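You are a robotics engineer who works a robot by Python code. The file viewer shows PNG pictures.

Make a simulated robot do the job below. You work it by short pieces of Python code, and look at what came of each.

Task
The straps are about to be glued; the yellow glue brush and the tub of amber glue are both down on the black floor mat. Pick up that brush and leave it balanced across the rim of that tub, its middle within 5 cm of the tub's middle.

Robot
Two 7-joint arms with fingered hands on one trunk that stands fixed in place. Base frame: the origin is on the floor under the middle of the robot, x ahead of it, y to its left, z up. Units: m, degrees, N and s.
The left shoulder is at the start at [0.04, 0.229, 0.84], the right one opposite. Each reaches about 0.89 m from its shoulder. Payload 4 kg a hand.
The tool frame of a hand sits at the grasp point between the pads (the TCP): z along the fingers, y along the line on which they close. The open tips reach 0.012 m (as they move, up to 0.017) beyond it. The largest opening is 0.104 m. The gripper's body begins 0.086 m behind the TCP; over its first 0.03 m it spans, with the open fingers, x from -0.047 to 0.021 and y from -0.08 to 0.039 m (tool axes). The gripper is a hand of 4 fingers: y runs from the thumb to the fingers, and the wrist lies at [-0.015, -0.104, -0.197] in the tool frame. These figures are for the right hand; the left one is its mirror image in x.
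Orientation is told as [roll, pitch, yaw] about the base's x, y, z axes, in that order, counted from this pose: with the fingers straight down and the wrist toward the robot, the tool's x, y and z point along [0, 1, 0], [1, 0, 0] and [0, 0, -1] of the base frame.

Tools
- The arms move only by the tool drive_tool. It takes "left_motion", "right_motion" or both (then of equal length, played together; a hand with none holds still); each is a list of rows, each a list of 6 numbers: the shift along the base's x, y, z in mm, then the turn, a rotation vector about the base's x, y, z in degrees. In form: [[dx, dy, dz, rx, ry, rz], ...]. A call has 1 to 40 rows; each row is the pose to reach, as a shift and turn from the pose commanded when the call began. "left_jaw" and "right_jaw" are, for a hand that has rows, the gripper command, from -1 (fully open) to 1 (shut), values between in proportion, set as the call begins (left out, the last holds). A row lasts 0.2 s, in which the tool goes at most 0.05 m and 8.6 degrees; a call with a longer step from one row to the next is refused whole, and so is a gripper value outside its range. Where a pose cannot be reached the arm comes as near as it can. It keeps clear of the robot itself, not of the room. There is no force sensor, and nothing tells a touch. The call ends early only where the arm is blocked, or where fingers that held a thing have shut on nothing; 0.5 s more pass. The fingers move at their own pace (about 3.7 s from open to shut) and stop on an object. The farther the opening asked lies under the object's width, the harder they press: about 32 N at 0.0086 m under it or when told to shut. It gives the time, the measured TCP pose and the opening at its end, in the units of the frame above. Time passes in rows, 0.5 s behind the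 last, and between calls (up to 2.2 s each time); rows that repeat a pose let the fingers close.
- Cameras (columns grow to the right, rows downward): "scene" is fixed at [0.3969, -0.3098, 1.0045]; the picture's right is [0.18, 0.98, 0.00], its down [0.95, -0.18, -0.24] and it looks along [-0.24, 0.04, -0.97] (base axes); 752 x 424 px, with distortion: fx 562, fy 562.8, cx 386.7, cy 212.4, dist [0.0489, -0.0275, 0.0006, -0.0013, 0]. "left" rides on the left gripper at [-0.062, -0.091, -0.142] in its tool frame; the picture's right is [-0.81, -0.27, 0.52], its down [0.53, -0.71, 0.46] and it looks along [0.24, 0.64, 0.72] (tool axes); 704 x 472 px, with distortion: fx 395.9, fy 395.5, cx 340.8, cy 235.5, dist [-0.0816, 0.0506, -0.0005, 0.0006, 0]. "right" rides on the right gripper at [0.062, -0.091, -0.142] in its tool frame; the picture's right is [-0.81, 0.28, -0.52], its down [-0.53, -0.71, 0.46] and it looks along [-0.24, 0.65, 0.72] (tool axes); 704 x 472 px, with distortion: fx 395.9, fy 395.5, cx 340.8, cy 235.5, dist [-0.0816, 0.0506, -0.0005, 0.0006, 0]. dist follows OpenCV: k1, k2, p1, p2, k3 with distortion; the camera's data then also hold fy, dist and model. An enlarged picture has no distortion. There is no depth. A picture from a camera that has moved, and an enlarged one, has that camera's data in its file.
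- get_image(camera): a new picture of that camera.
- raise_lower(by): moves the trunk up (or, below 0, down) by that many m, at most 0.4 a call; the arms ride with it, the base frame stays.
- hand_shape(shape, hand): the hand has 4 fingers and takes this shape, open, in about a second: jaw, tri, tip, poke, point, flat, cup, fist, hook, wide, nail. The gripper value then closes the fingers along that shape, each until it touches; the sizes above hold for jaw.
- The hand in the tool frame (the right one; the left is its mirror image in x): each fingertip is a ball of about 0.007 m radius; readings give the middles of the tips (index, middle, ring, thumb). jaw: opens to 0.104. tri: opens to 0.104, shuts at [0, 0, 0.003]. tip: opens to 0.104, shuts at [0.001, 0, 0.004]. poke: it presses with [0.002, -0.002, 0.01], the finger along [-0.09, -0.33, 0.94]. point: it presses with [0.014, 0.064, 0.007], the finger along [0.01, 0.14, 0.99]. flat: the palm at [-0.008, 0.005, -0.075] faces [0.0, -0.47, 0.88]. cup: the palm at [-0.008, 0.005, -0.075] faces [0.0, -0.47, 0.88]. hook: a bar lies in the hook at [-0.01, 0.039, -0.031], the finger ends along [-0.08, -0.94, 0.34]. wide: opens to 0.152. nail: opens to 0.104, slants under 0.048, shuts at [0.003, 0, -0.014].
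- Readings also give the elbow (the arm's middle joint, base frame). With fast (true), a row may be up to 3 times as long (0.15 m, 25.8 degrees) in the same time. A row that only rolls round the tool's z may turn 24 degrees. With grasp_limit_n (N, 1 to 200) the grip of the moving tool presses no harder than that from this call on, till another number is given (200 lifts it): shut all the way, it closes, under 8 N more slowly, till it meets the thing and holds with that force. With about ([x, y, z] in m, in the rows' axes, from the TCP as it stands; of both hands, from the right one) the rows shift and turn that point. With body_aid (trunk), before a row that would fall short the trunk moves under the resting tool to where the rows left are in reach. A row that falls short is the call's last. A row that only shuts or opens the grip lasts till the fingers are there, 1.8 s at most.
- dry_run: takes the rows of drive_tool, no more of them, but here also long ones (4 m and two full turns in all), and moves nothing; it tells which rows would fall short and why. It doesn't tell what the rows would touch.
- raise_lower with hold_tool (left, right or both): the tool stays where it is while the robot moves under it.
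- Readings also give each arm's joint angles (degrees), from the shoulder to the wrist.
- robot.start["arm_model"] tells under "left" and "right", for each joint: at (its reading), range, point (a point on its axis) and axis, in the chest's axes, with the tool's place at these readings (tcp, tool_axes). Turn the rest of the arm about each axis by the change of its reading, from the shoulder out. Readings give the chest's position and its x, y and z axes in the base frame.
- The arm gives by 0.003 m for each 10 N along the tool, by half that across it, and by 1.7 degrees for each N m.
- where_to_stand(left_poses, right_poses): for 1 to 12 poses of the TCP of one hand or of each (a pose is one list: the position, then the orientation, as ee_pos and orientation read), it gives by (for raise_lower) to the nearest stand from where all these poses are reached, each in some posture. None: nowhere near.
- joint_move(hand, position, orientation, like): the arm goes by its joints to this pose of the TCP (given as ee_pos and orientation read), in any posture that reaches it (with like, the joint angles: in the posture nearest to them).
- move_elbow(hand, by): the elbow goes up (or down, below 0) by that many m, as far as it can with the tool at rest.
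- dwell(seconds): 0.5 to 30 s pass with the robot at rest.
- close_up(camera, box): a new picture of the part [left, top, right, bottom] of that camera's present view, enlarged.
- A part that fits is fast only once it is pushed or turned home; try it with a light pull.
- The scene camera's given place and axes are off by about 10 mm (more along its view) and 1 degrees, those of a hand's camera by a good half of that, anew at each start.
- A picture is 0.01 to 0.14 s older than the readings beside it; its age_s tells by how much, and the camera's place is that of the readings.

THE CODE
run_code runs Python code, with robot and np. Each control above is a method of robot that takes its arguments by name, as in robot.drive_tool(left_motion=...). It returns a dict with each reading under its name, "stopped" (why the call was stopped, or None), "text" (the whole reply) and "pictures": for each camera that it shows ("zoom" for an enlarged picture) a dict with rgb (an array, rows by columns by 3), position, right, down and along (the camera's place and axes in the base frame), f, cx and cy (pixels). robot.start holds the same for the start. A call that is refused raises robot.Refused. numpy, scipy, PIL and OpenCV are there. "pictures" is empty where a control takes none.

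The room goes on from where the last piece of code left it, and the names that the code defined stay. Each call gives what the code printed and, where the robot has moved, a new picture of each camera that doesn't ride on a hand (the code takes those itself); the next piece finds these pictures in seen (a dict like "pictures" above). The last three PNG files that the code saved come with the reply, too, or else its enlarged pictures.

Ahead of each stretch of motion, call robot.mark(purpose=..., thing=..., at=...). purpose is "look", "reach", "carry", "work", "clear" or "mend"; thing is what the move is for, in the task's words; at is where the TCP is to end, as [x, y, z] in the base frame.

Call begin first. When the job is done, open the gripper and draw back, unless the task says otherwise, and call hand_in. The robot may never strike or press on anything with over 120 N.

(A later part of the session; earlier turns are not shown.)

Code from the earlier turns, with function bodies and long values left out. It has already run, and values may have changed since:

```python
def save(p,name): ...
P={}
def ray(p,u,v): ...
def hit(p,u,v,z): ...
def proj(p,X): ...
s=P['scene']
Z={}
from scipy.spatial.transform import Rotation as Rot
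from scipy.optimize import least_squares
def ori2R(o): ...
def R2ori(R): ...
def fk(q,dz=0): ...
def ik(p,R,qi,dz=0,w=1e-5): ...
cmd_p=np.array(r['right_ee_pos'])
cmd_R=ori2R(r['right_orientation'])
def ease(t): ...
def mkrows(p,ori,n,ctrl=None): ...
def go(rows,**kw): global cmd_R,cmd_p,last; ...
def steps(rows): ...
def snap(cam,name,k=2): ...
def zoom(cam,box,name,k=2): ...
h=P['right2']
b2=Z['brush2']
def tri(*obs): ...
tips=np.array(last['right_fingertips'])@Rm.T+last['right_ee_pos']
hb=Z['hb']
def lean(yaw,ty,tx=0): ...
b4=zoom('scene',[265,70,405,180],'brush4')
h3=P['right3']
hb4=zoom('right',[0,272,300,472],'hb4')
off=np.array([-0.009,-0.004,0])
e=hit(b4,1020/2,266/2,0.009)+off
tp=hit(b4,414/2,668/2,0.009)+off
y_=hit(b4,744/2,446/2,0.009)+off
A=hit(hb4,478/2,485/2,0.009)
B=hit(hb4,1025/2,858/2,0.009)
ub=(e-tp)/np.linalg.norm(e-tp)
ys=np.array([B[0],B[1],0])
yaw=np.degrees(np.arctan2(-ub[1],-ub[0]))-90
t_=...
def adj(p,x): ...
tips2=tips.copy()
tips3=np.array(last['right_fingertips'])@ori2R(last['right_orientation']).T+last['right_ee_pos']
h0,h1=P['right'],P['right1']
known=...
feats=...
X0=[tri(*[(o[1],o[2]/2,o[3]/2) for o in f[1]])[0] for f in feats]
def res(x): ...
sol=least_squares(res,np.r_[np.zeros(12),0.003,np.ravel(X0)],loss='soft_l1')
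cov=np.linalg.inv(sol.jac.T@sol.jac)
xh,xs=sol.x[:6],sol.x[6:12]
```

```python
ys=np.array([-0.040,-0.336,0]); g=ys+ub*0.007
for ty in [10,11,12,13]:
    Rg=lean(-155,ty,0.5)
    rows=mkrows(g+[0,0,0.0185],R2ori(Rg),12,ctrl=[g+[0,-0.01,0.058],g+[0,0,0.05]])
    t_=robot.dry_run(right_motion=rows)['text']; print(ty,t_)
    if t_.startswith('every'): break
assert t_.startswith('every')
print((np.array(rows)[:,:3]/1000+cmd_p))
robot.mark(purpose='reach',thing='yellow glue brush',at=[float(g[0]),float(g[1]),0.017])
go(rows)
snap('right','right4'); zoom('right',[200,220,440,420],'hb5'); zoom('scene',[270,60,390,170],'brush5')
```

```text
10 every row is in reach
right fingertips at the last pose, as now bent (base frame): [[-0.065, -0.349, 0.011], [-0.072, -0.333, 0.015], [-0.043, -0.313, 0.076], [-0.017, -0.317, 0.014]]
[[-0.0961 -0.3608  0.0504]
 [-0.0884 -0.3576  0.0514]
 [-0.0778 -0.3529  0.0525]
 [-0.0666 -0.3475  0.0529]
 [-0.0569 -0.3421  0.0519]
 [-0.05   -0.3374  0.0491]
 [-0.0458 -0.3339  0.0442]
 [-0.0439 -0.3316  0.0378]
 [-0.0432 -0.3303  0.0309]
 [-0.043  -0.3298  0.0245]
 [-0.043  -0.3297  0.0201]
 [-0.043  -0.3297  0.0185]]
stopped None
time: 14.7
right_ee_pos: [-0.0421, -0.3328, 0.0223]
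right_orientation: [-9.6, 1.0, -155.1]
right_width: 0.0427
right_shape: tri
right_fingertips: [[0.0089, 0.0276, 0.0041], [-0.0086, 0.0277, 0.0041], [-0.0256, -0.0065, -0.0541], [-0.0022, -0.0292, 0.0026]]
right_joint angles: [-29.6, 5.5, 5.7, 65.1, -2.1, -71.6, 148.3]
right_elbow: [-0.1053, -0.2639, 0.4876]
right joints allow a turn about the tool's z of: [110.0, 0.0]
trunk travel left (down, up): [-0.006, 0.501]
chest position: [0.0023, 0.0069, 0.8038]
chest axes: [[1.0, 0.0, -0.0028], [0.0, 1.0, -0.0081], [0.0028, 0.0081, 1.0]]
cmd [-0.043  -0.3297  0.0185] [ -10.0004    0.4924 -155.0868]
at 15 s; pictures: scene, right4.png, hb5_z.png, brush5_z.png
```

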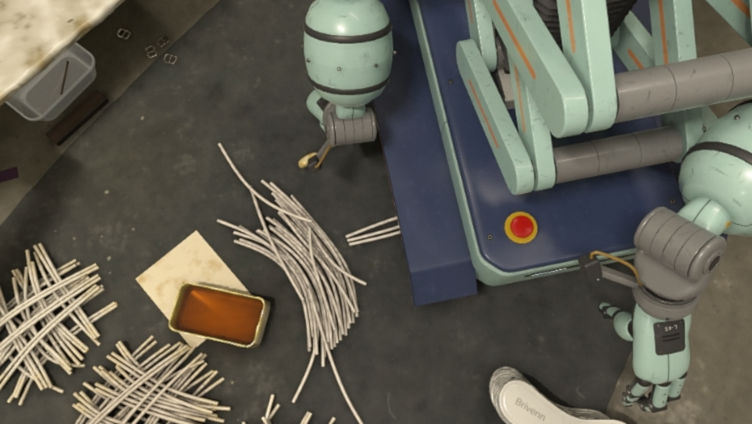

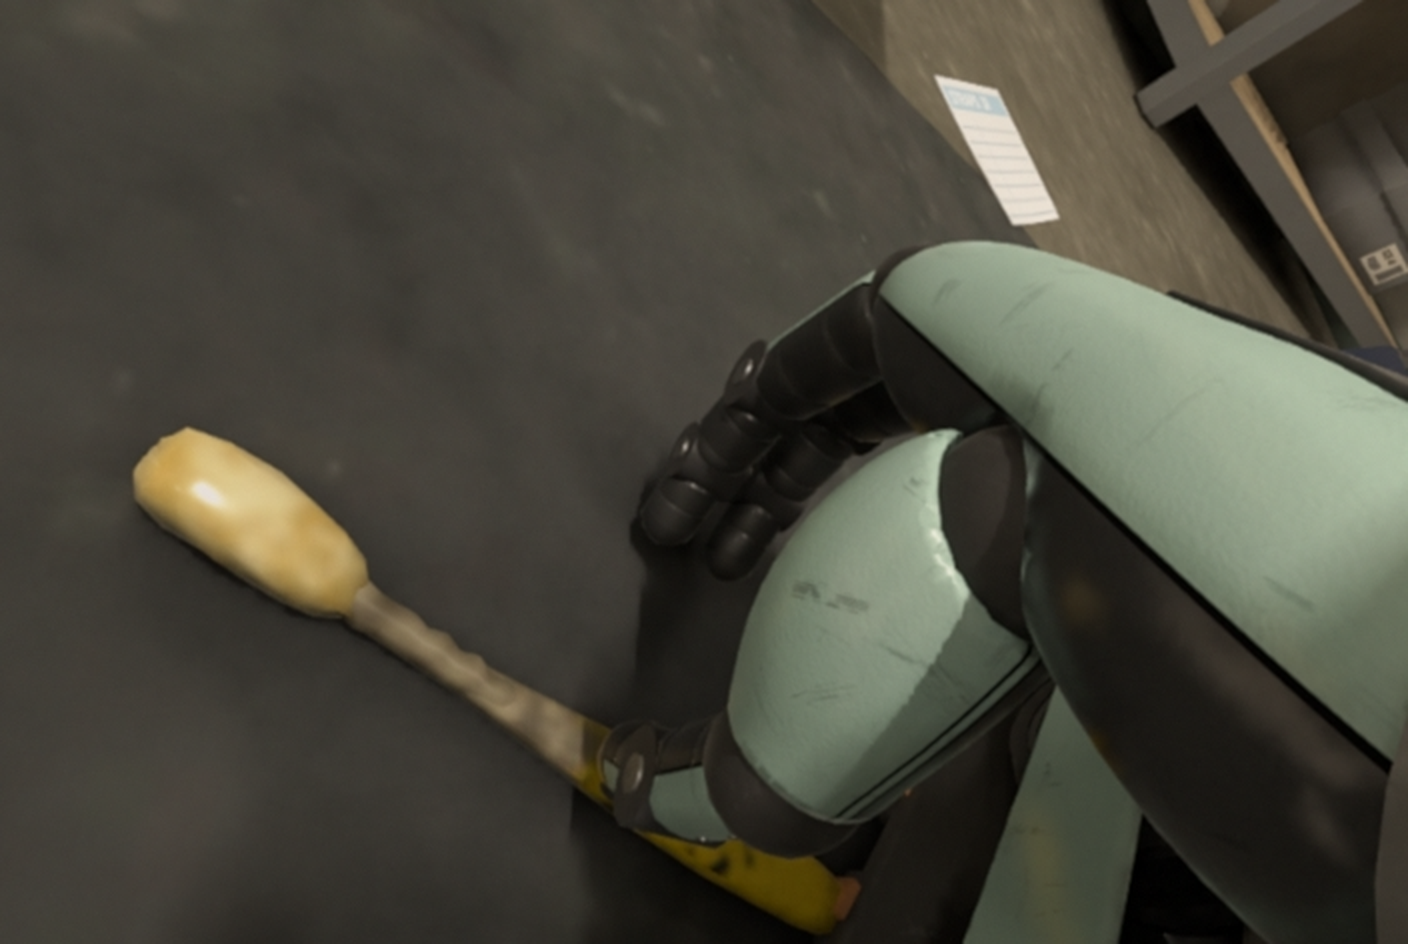

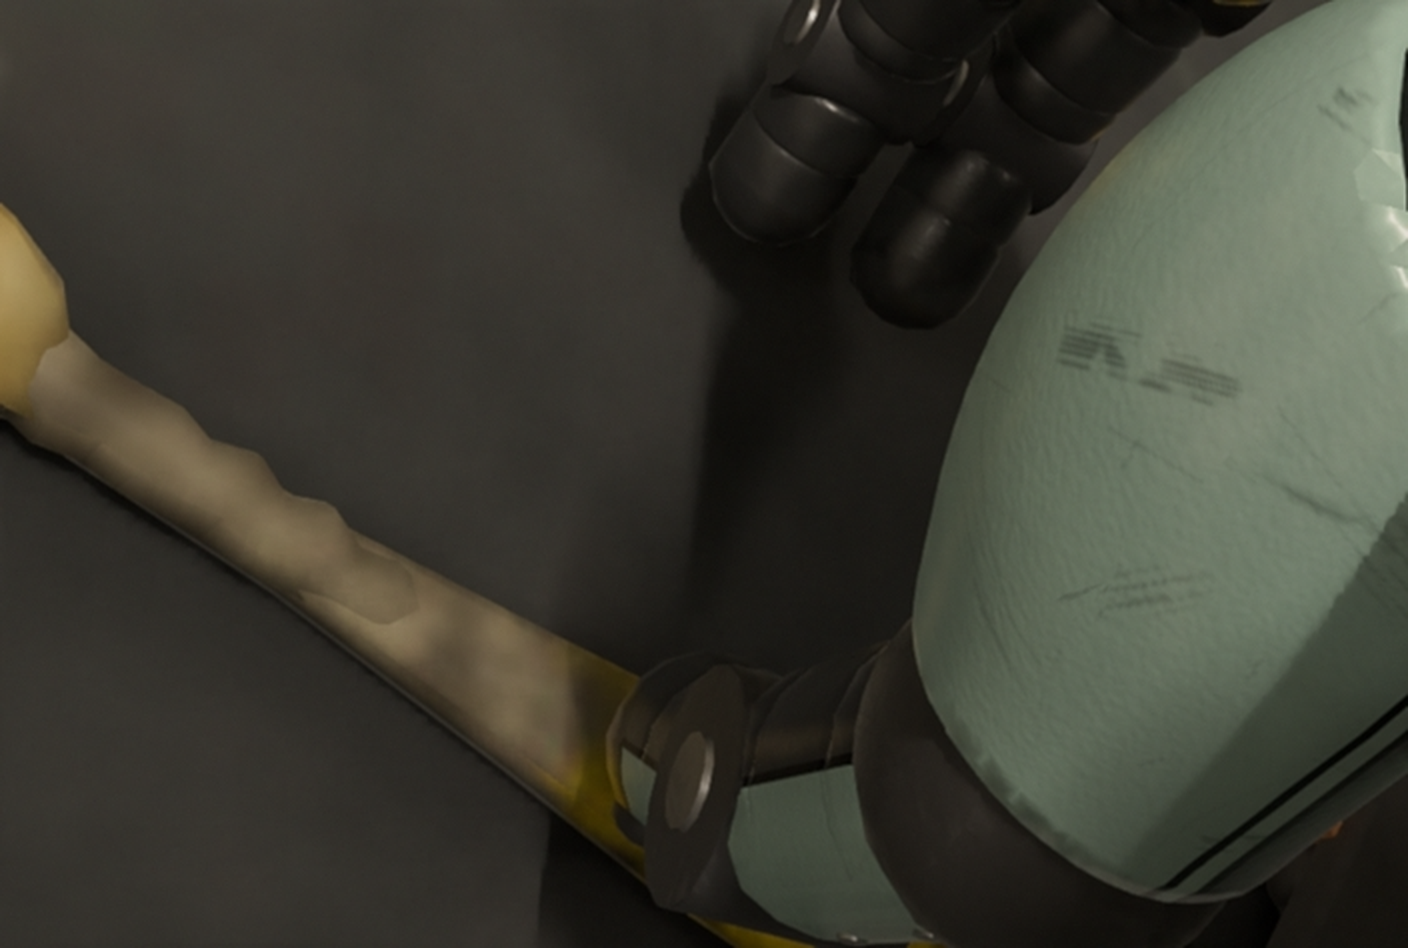

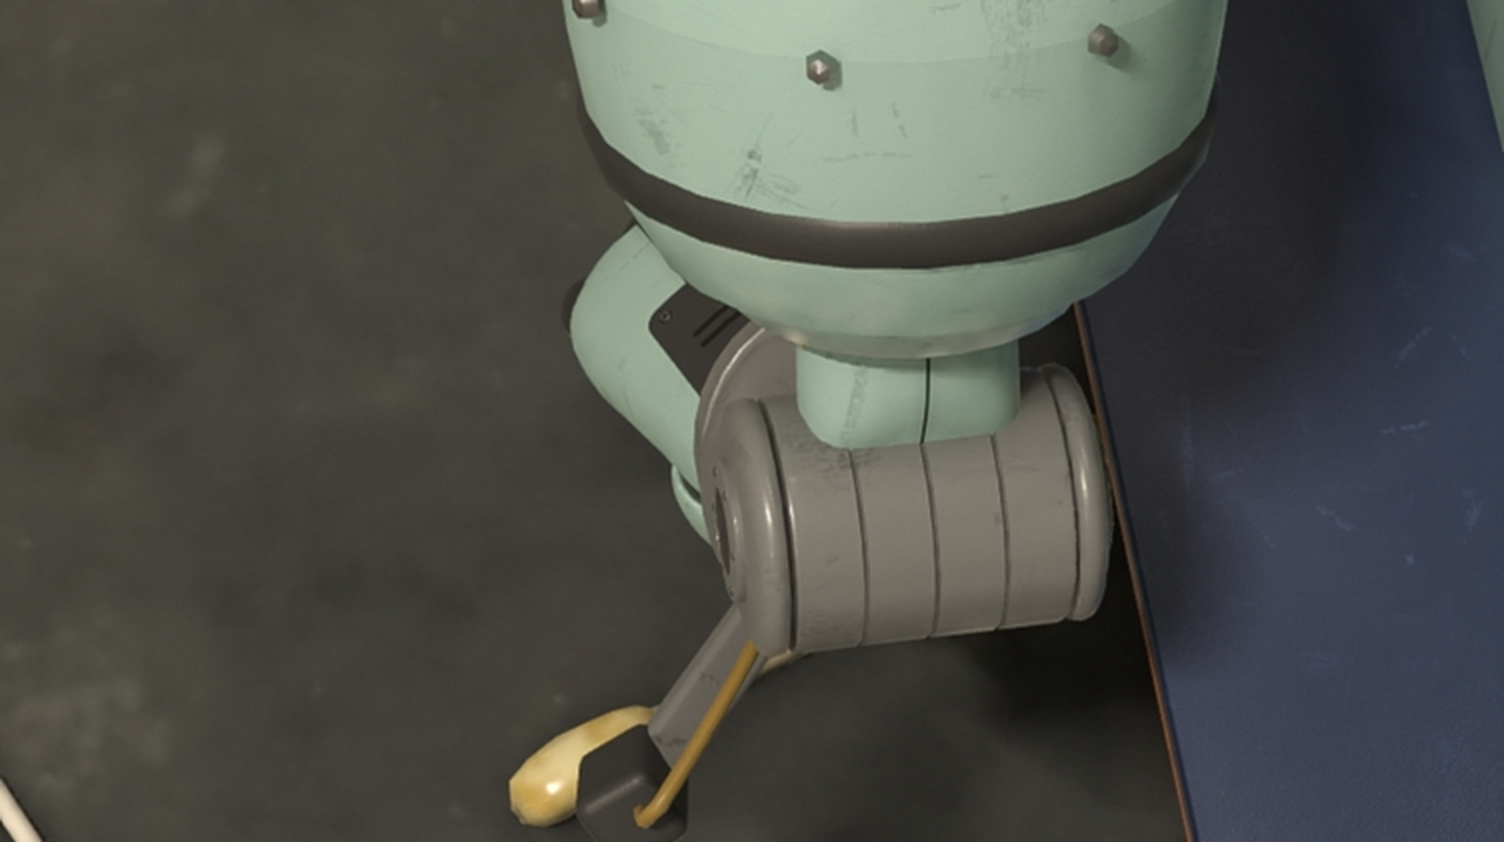

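```python
h4=P['right4']; hb5=Z['hb5']
tips4=np.array(last['right_fingertips'])@ori2R(last['right_orientation']).T+last['right_ee_pos']; print(tips4)
pts={}
for n,p,uv in [('tip',h4,(150,452)),('headbase',h4,(358,602)),('yellow',hb5,(565,728)),('handle',h4,(825,908))]:
    pts[n]=hit(adj(p,xh),uv[0]/2,uv[1]/2,0.009); print(n,pts[n])
print('scene tip',hit(adj(Z['brush5'],xs),515/2,808/2,0.009))
d_=pts['tip']-pts['handle']; print(np.degrees(np.arctan2(d_[1],d_[0])),np.linalg.norm(d_))
for m in [0,0.002,0.004,0.006,0.008]:
    S1=hit(adj(Z['hb3'],xh),817/2,247/2,m); S2=hit(adj(hb5,xh),750/2,222/2,m)
    print(m,((S1-tips3[0])/(tips3[0][2]-m))[:2],((S2-tips4[0])/(tips4[0][2]-m))[:2])
zoom('right',[295,215,405,305],'idx'); zoom('right',[270,340,470,472],'thumb'); snap('right','right4b')
```

```text
[[-0.0636 -0.3517  0.0163]
 [-0.071  -0.3361  0.0192]
 [-0.0439 -0.3158  0.08  ]
 [-0.0167 -0.3181  0.0206]]
tip [ 0.0226 -0.411   0.009 ]
headbase [ 0.007  -0.3717  0.009 ]
yellow [-0.014 -0.322  0.009]
handle [-0.0452 -0.2495  0.009 ]
scene tip [ 0.021  -0.4117  0.009 ]
-67.24656738374138 0.1751314803508217
0 [-0.3083  0.2153] [-0.5474  0.3977]
0.002 [-0.2856  0.2263] [-0.4962  0.4299]
0.004 [-0.2606  0.2384] [-0.4284  0.4726]
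0.006 [-0.2329  0.2518] [-0.3342  0.5318]
0.008 [-0.202   0.2667] [-0.1946  0.6197]
at 15 s; pictures: idx_z.png, thumb_z.png, right4b.png
```

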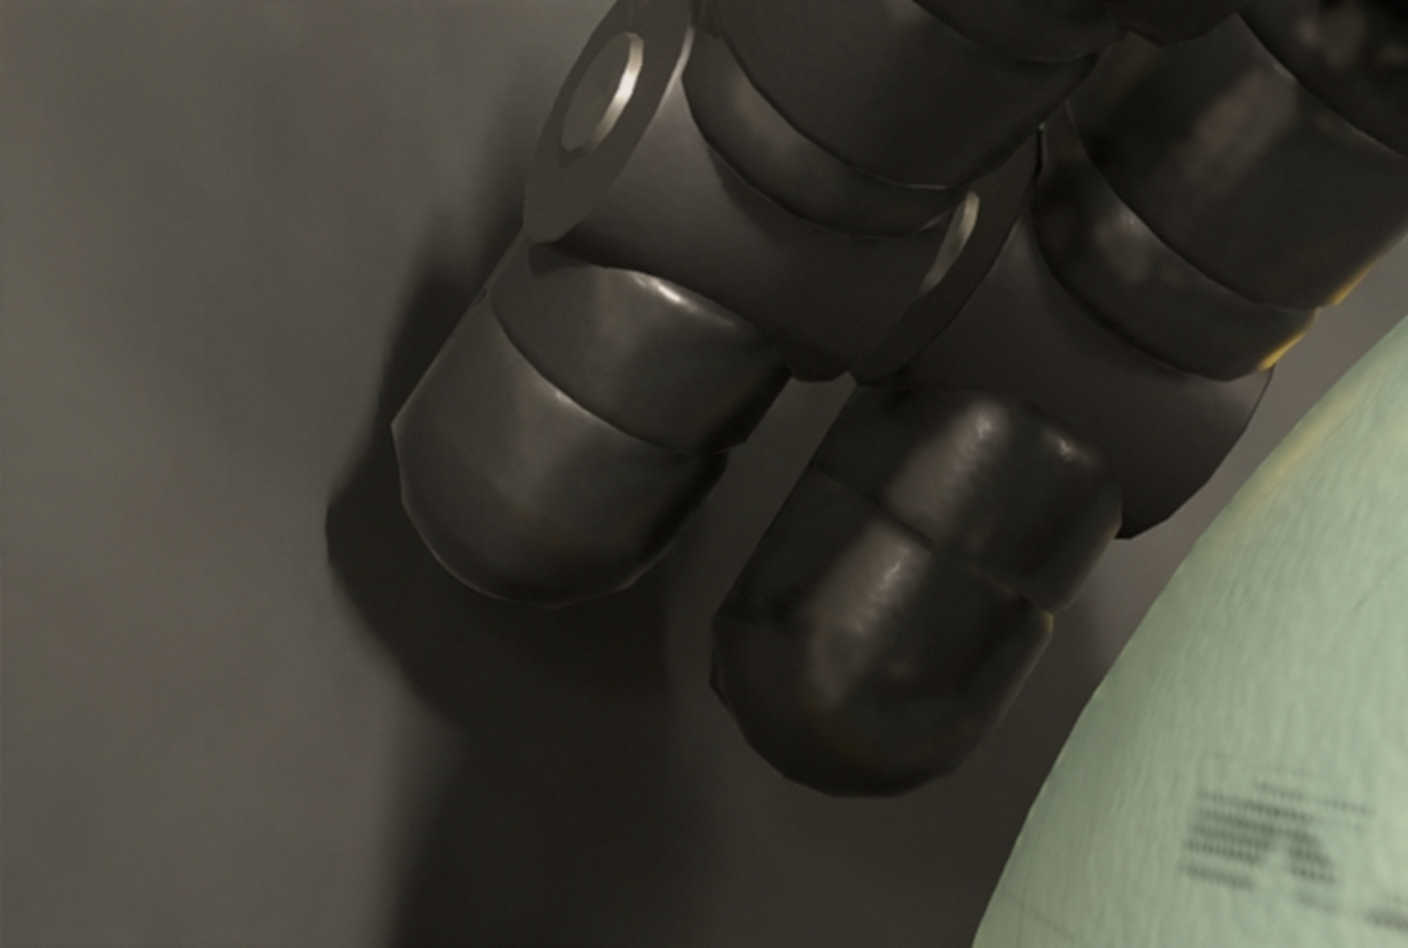

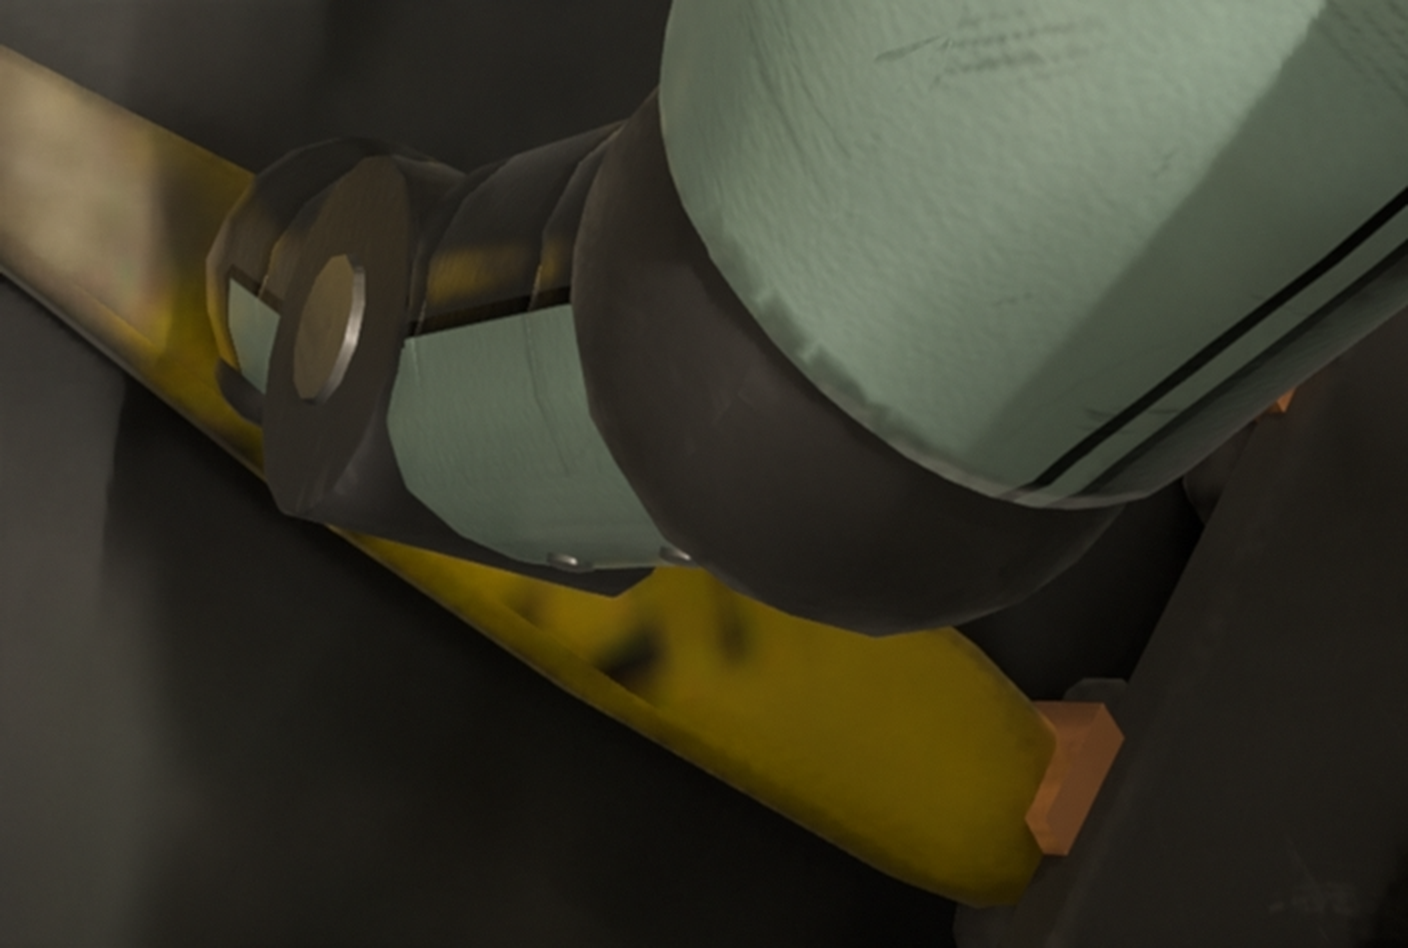

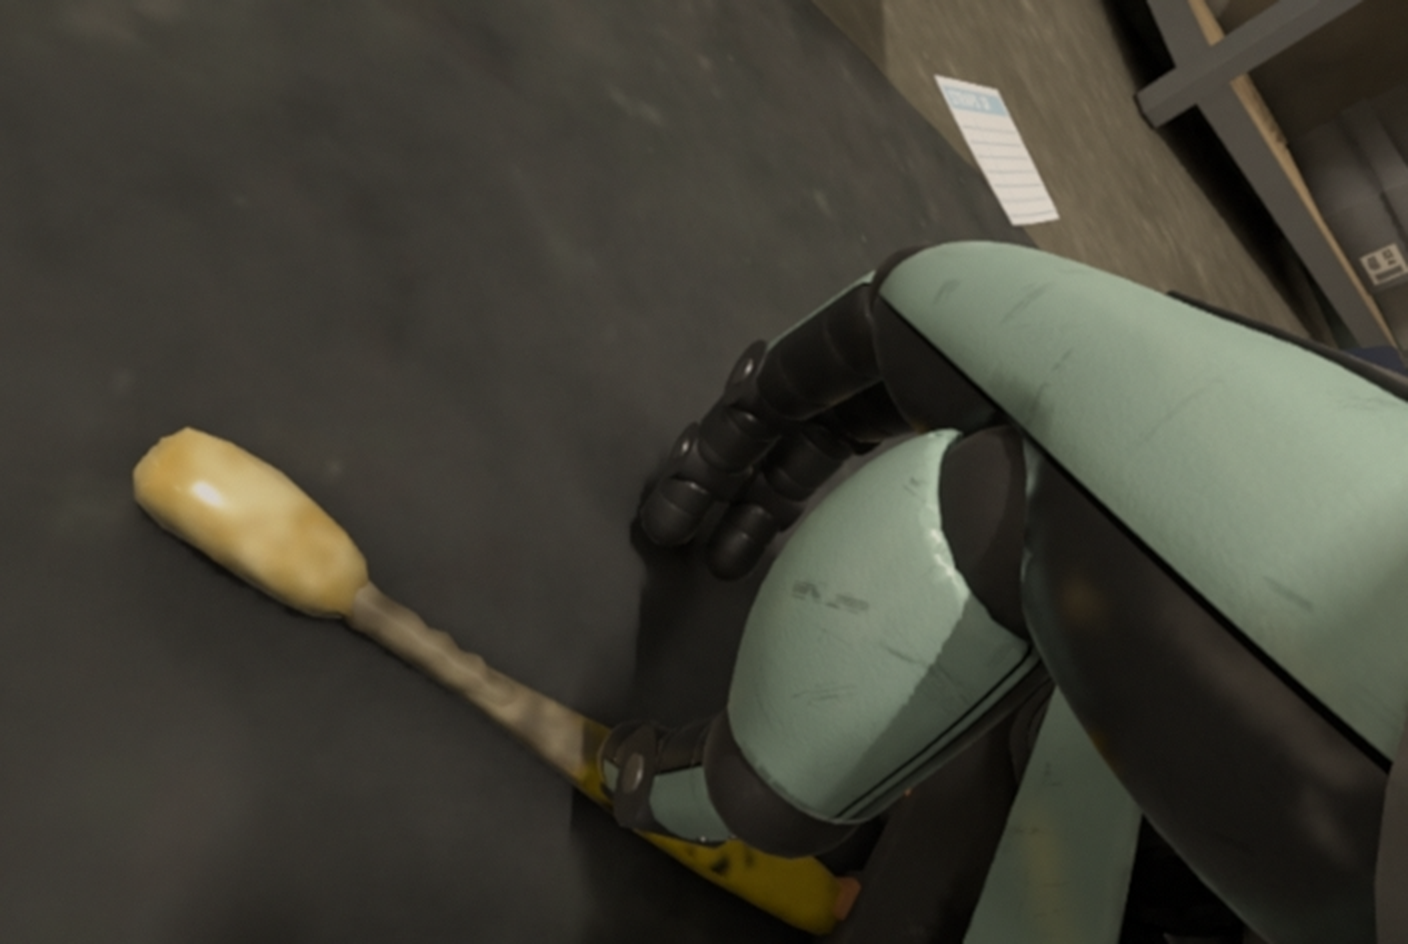

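```python
from scipy.ndimage import gaussian_filter, map_coordinates
def ortho(p,m,xs_,ys_):
    X,Y=np.meshgrid(xs_,ys_); uv=proj(p,np.c_[X.ravel(),Y.ravel(),np.full(X.size,m)])
    gimg=gaussian_filter(p['rgb'].astype(float).mean(2),0.8)
    o=map_coordinates(gimg,[uv[:,1],uv[:,0]],order=1,mode='nearest').reshape(X.shape)
    ok=((uv[:,0]>5)&(uv[:,1]>5)&(uv[:,0]+uv[:,1]<520)&(uv[:,0]<430)).reshape(X.shape)
    return np.clip(gaussian_filter(o,1.5)-gaussian_filter(o,8),-4,4),ok
gx=np.arange(-0.24,-0.08,0.001); gy=np.arange(-0.54,-0.41,0.001)
for a,b_,n in [(h,h4,'2-4'),(h3,h4,'3-4'),(h,h3,'2-3')]:
    out=[]
    for m in np.arange(-0.006,0.0125,0.002):
        A,oa=ortho(adj(a,xh),m,gx,gy);B,ob=ortho(adj(b_,xh),m,gx,gy); k=oa&ob
        out.append((round(m*1000),round(float(np.corrcoef(A[k],B[k])[0,1]),2)))
    print(n,out)
ys=np.array([-0.014,-0.322,0]); ub=np.array([-0.387,0.922,0])
for d in [0.0,0.006]:
  for yw in [-157,-161]:
    for tx in [-2,0]:
        out=[]
        for ty in [8,10,11,12,13,14,16,18]:
            g=ys+ub*d
            t_=robot.dry_run(right_motion=mkrows(g+[0,0,0.015],R2ori(lean(yw,ty,tx)),10,ctrl=[cmd_p+[0,0,0.035],g+[0,0,0.05]]))['text']
            out.append((ty,'ok' if t_.startswith('every') else 'x'))
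        print(d,yw,tx,out)
```

```text
2-4 [(-6, 0.44), (-4, 0.61), (-2, 0.78), (0, 0.91), (2, 0.96), (4, 0.9), (6, 0.77), (8, 0.6), (10, 0.44), (12, 0.3)]
3-4 [(-6, 0.62), (-4, 0.74), (-2, 0.85), (0, 0.91), (2, 0.92), (4, 0.88), (6, 0.8), (8, 0.67), (10, 0.54), (12, 0.38)]
2-3 [(-6, 0.74), (-4, 0.82), (-2, 0.89), (0, 0.94), (2, 0.97), (4, 0.98), (6, 0.96), (8, 0.93), (10, 0.87), (12, 0.79)]
0.0 -157 -2 [(8, 'x'), (10, 'x'), (11, 'x'), (12, 'ok'), (13, 'ok'), (14, 'ok'), (16, 'ok'), (18, 'ok')]
0.0 -157 0 [(8, 'x'), (10, 'x'), (11, 'ok'), (12, 'ok'), (13, 'ok'), (14, 'ok'), (16, 'ok'), (18, 'ok')]
0.0 -161 -2 [(8, 'x'), (10, 'ok'), (11, 'ok'), (12, 'ok'), (13, 'ok'), (14, 'ok'), (16, 'ok'), (18, 'ok')]
0.0 -161 0 [(8, 'ok'), (10, 'ok'), (11, 'ok'), (12, 'ok'), (13, 'ok'), (14, 'ok'), (16, 'ok'), (18, 'ok')]
0.006 -157 -2 [(8, 'x'), (10, 'x'), (11, 'x'), (12, 'x'), (13, 'x'), (14, 'ok'), (16, 'ok'), (18, 'ok')]
0.006 -157 0 [(8, 'x'), (10, 'x'), (11, 'x'), (12, 'ok'), (13, 'ok'), (14, 'ok'), (16, 'ok'), (18, 'ok')]
0.006 -161 -2 [(8, 'x'), (10, 'x'), (11, 'ok'), (12, 'ok'), (13, 'ok'), (14, 'ok'), (16, 'ok'), (18, 'ok')]
0.006 -161 0 [(8, 'x'), (10, 'ok'), (11, 'ok'), (12, 'ok'), (13, 'ok'), (14, 'ok'), (16, 'ok'), (18, 'ok')]
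at 15 s; pictures: scene
```

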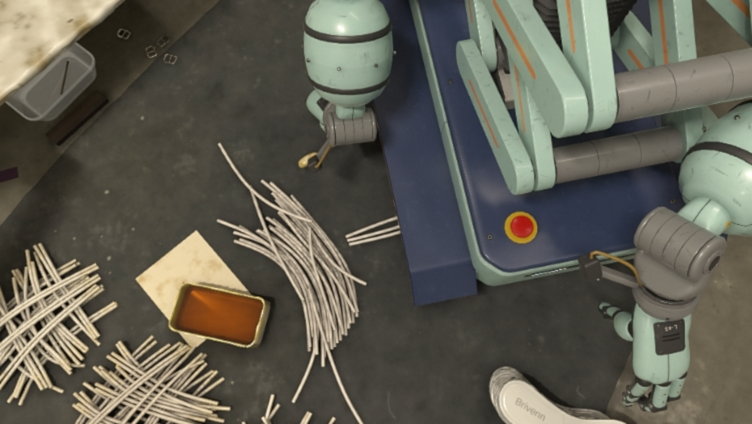

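```python
g=ys+ub*0.005
for ty in [11,12,13,14]:
    Rg=lean(-159,ty,-1)
    rows=mkrows(g+[0,0,0.016],R2ori(Rg),11,ctrl=[cmd_p+[0,0,0.035],g+[0,0,0.045]])
    t_=robot.dry_run(right_motion=rows)['text']; print(ty,t_)
    if t_.startswith('every'): break
assert t_.startswith('every')
robot.mark(purpose='mend',thing='yellow glue brush',at=[float(g[0]),float(g[1]),0.015])
go(rows)
snap('right','right5'); zoom('right',[200,220,440,420],'hb6')
```

```text
11 every row is in reach
right fingertips at the last pose, as now bent (base frame): [[-0.039, -0.335, 0.01], [-0.045, -0.319, 0.013], [-0.013, -0.302, 0.073], [0.011, -0.305, 0.012]]
stopped None
time: 17.4
right_ee_pos: [-0.0154, -0.3186, 0.015]
right_orientation: [-10.8, -1.5, -158.9]
right_width: 0.0423
right_shape: tri
right_fingertips: [[0.0084, 0.0284, 0.0033], [-0.0086, 0.0277, 0.0041], [-0.0256, -0.0065, -0.0541], [-0.0005, -0.0291, 0.0028]]
right_joint angles: [-23.7, 4.1, 6.8, 60.6, -2.4, -75.9, 149.8]
right_elbow: [-0.0719, -0.2571, 0.4726]
right joints allow a turn about the tool's z of: [90.0, 0.0]
trunk travel left (down, up): [-0.006, 0.501]
chest position: [0.0028, 0.0064, 0.8032]
chest axes: [[1.0, 0.0, -0.0029], [0.0, 1.0, -0.0073], [0.0029, 0.0073, 1.0]]
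cmd [-0.0159 -0.3174  0.016 ] [ -11.0016   -0.9816 -158.8092]
at 17 s; pictures: scene, right5.png, hb6_z.png
```

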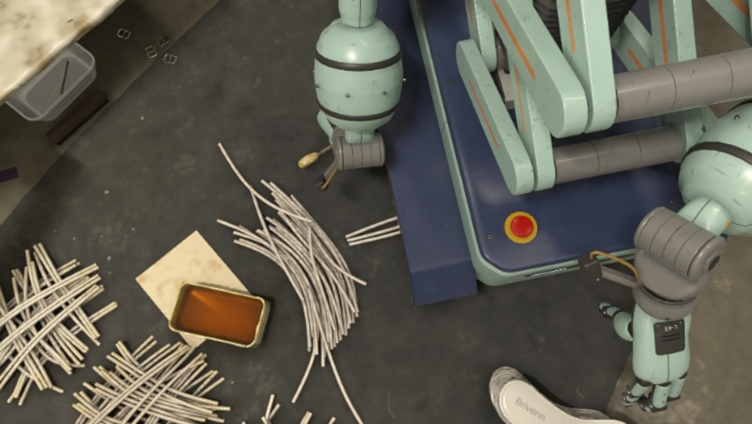

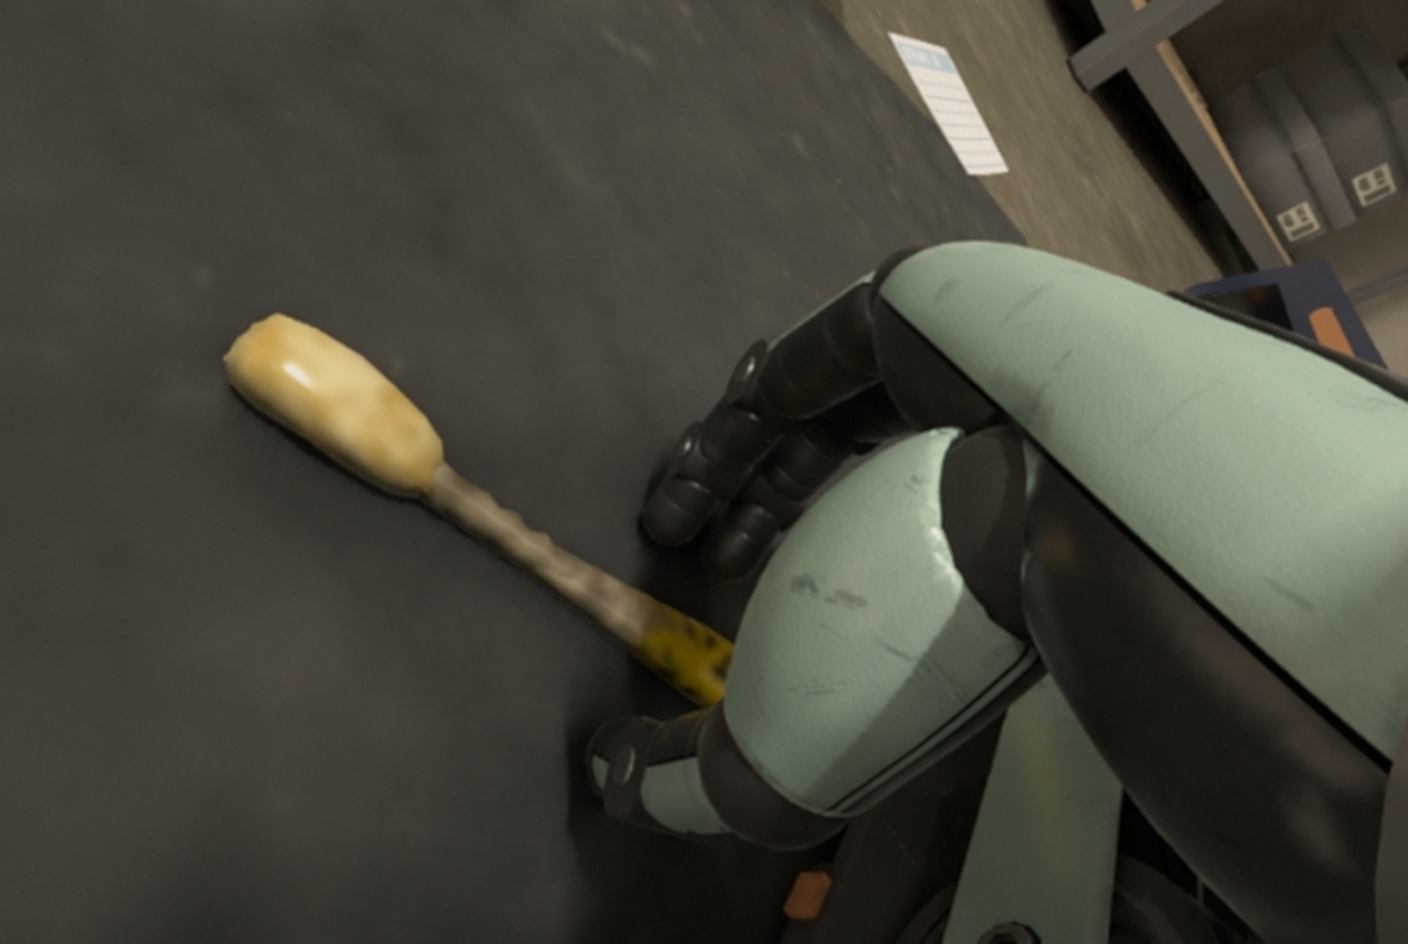

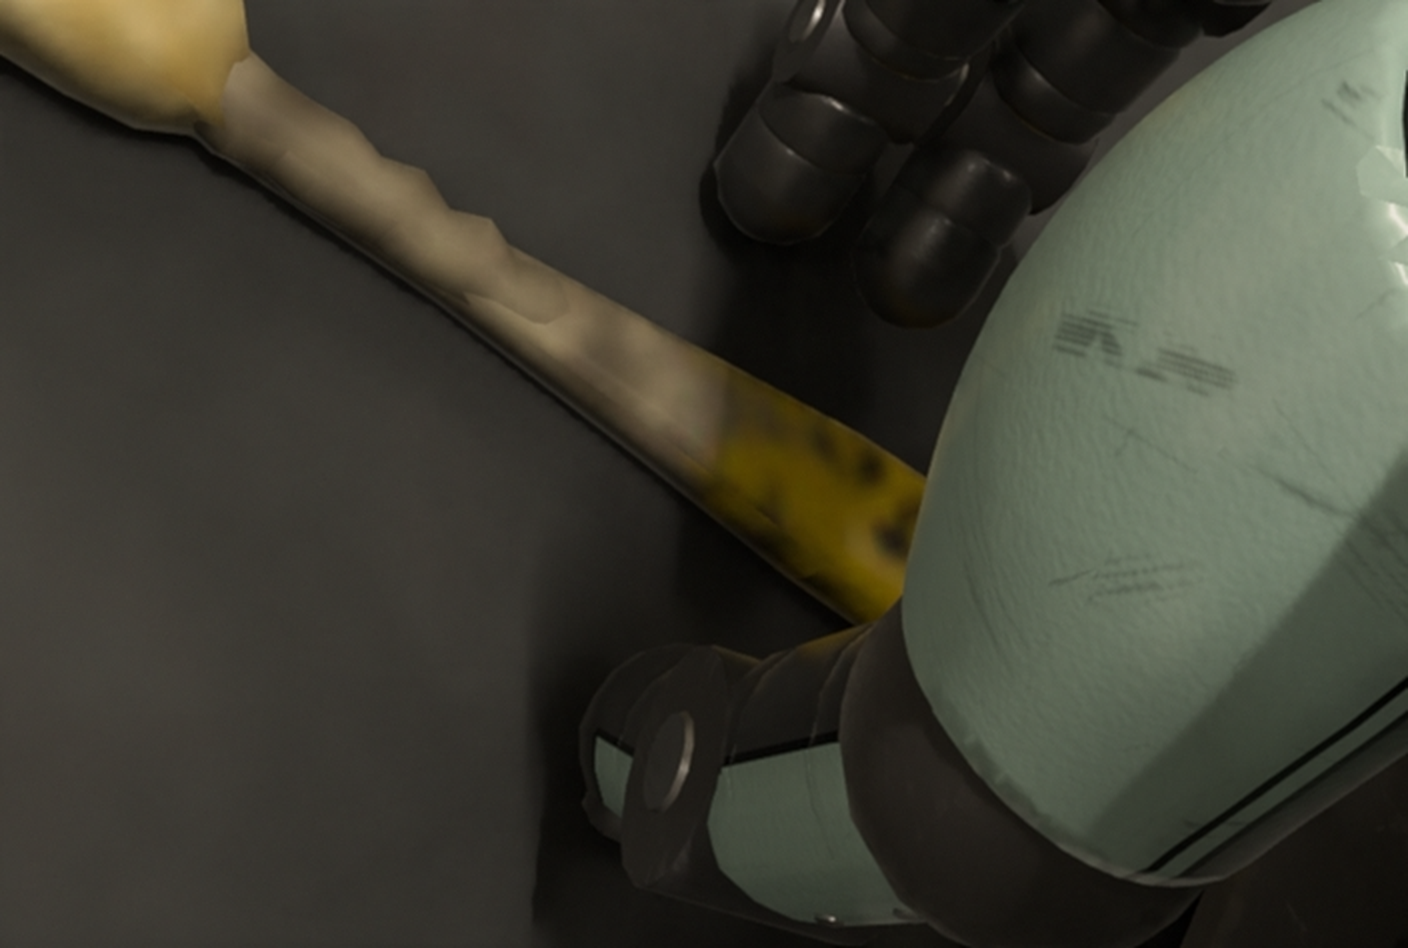

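```python
robot.mark(purpose='reach',thing='yellow glue brush',at=[float(g[0]),float(g[1]),0.015])
go([[0,0,0,0,0,0]],right_jaw=1,grasp_limit_n=10)
snap('right','right6'); zoom('right',[200,220,440,420],'hb7')
```

```text
stopped None
time: 20.5
right_ee_pos: [-0.0175, -0.3189, 0.0177]
right_orientation: [-10.6, -1.7, -158.9]
right_width: 0.0116
right_shape: tri
right_fingertips: [[0.0085, 0.0111, 0.0048], [-0.0086, 0.0103, 0.002], [-0.0249, -0.0065, -0.0603], [-0.0001, -0.0153, 0.002]]
right_joint angles: [-24.0, 4.2, 6.9, 60.8, -2.5, -76.2, 149.8]
right_elbow: [-0.0736, -0.2591, 0.4739]
right joints allow a turn about the tool's z of: [110.0, 0.0]
trunk travel left (down, up): [-0.006, 0.501]
chest position: [0.0028, 0.0066, 0.8032]
chest axes: [[1.0, 0.0, -0.0029], [0.0, 1.0, -0.0076], [0.0029, 0.0076, 1.0]]
cmd [-0.0159 -0.3174  0.016 ] [ -11.0016   -0.9816 -158.8092]
at 20 s; pictures: scene, right6.png, hb7_z.png
```

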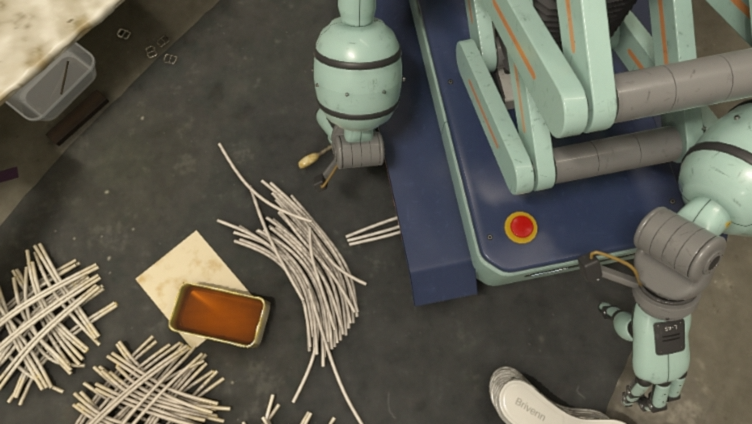

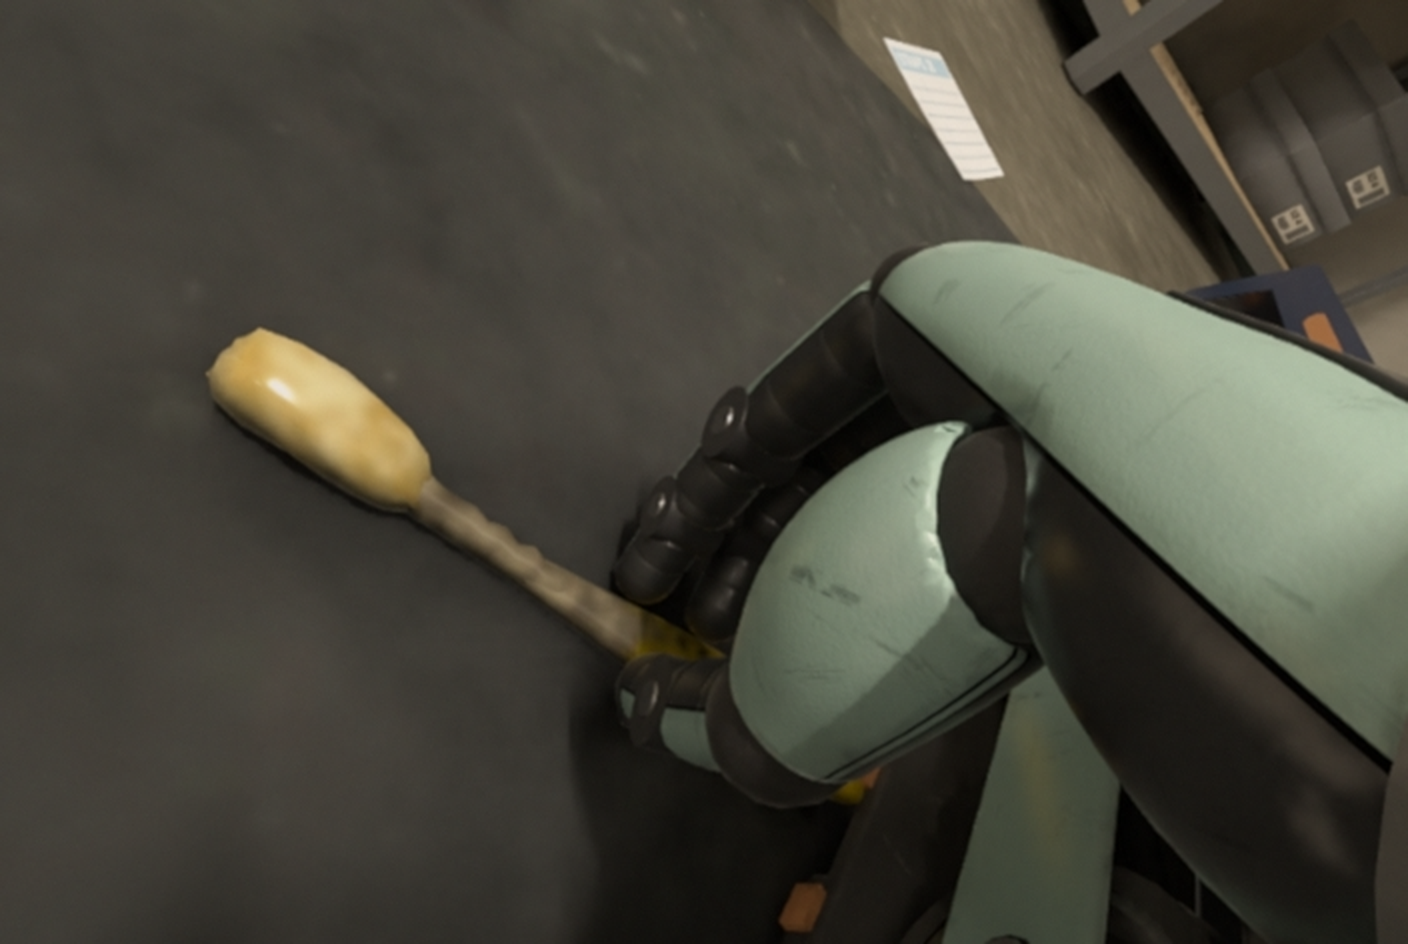

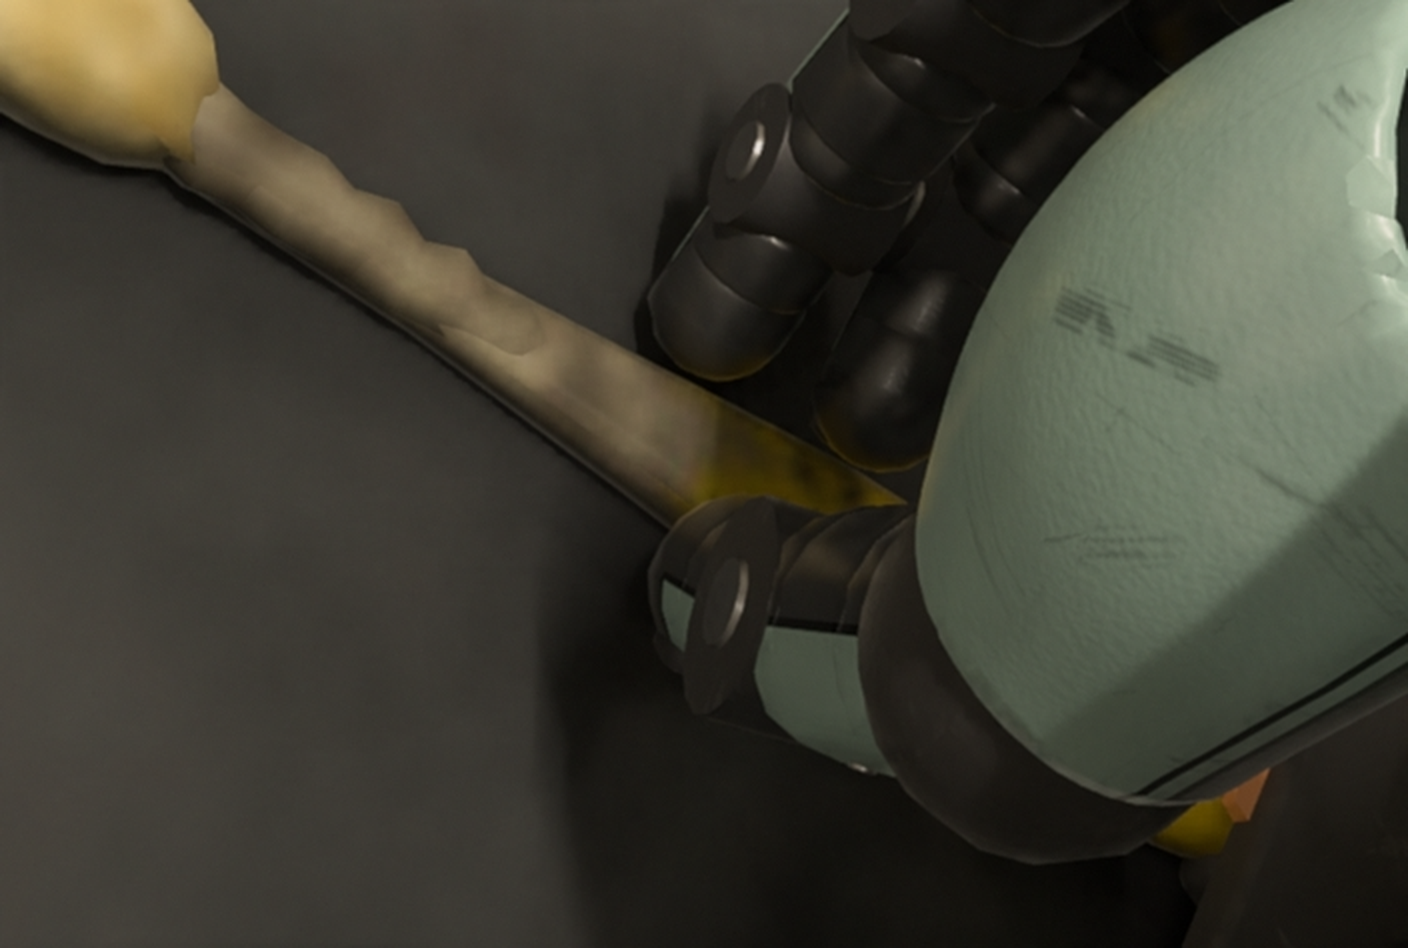

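```python
tgt=cmd_p-ub*0.062+[0,0,0.014]
rows=mkrows(tgt,R2ori(cmd_R),10,ctrl=[cmd_p-ub*0.03,cmd_p-ub*0.05+[0,0,-0.002],cmd_p-ub*0.06+[0,0,-0.002]])
print(np.array(rows)[:,:3]); t_=robot.dry_run(right_motion=rows)['text']; print(t_); assert t_.startswith('every')
robot.mark(purpose='carry',thing='yellow glue brush',at=[float(v) for v in tgt])
go(rows)
snap('right','right7'); zoom('right',[200,220,440,420],'hb8'); zoom('scene',[250,90,400,210],'brush8')
```

```text
[[  1.1226  -2.6744  -0.0069]
 [  4.223  -10.0609  -0.0947]
 [  8.5866 -20.457   -0.3516]
 [ 13.284  -31.6482  -0.6301]
 [ 17.4634 -41.6052  -0.375 ]
 [ 20.5904 -49.0552   1.1806]
 [ 22.5411 -53.7025   4.415 ]
 [ 23.5263 -56.0498   8.716 ]
 [ 23.9071 -56.9569  12.4905]
 [ 23.994  -57.164   14.    ]]
every row is in reach
right fingertips at the last pose, as now bent (base frame): [[0.001, -0.386, 0.022], [-0.004, -0.37, 0.029], [0.011, -0.36, 0.092], [0.022, -0.369, 0.026]]
stopped None
time: 23.0
right_ee_pos: [0.0091, -0.3754, 0.0294]
right_orientation: [-10.8, -1.2, -158.6]
right_width: 0.0063
right_shape: tri
right_fingertips: [[0.0092, 0.0045, 0.0041], [-0.0091, 0.0085, 0.003], [-0.0245, -0.0051, -0.0639], [0.0005, -0.0131, 0.0026]]
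right_joint angles: [-21.7, 9.5, 8.5, 60.5, 2.0, -78.3, 145.3]
right_elbow: [-0.0578, -0.2898, 0.4758]
right joints allow a turn about the tool's z of: [80.0, -140.0]
trunk travel left (down, up): [-0.006, 0.501]
chest position: [0.0028, 0.0062, 0.8032]
chest axes: [[1.0, 0.0, -0.0028], [0.0, 1.0, -0.007], [0.0028, 0.007, 1.0]]
cmd [ 0.0081 -0.3746  0.03  ] [ -11.0016   -0.9816 -158.8092]
at 23 s; pictures: scene, right7.png, hb8_z.png, brush8_z.png
```

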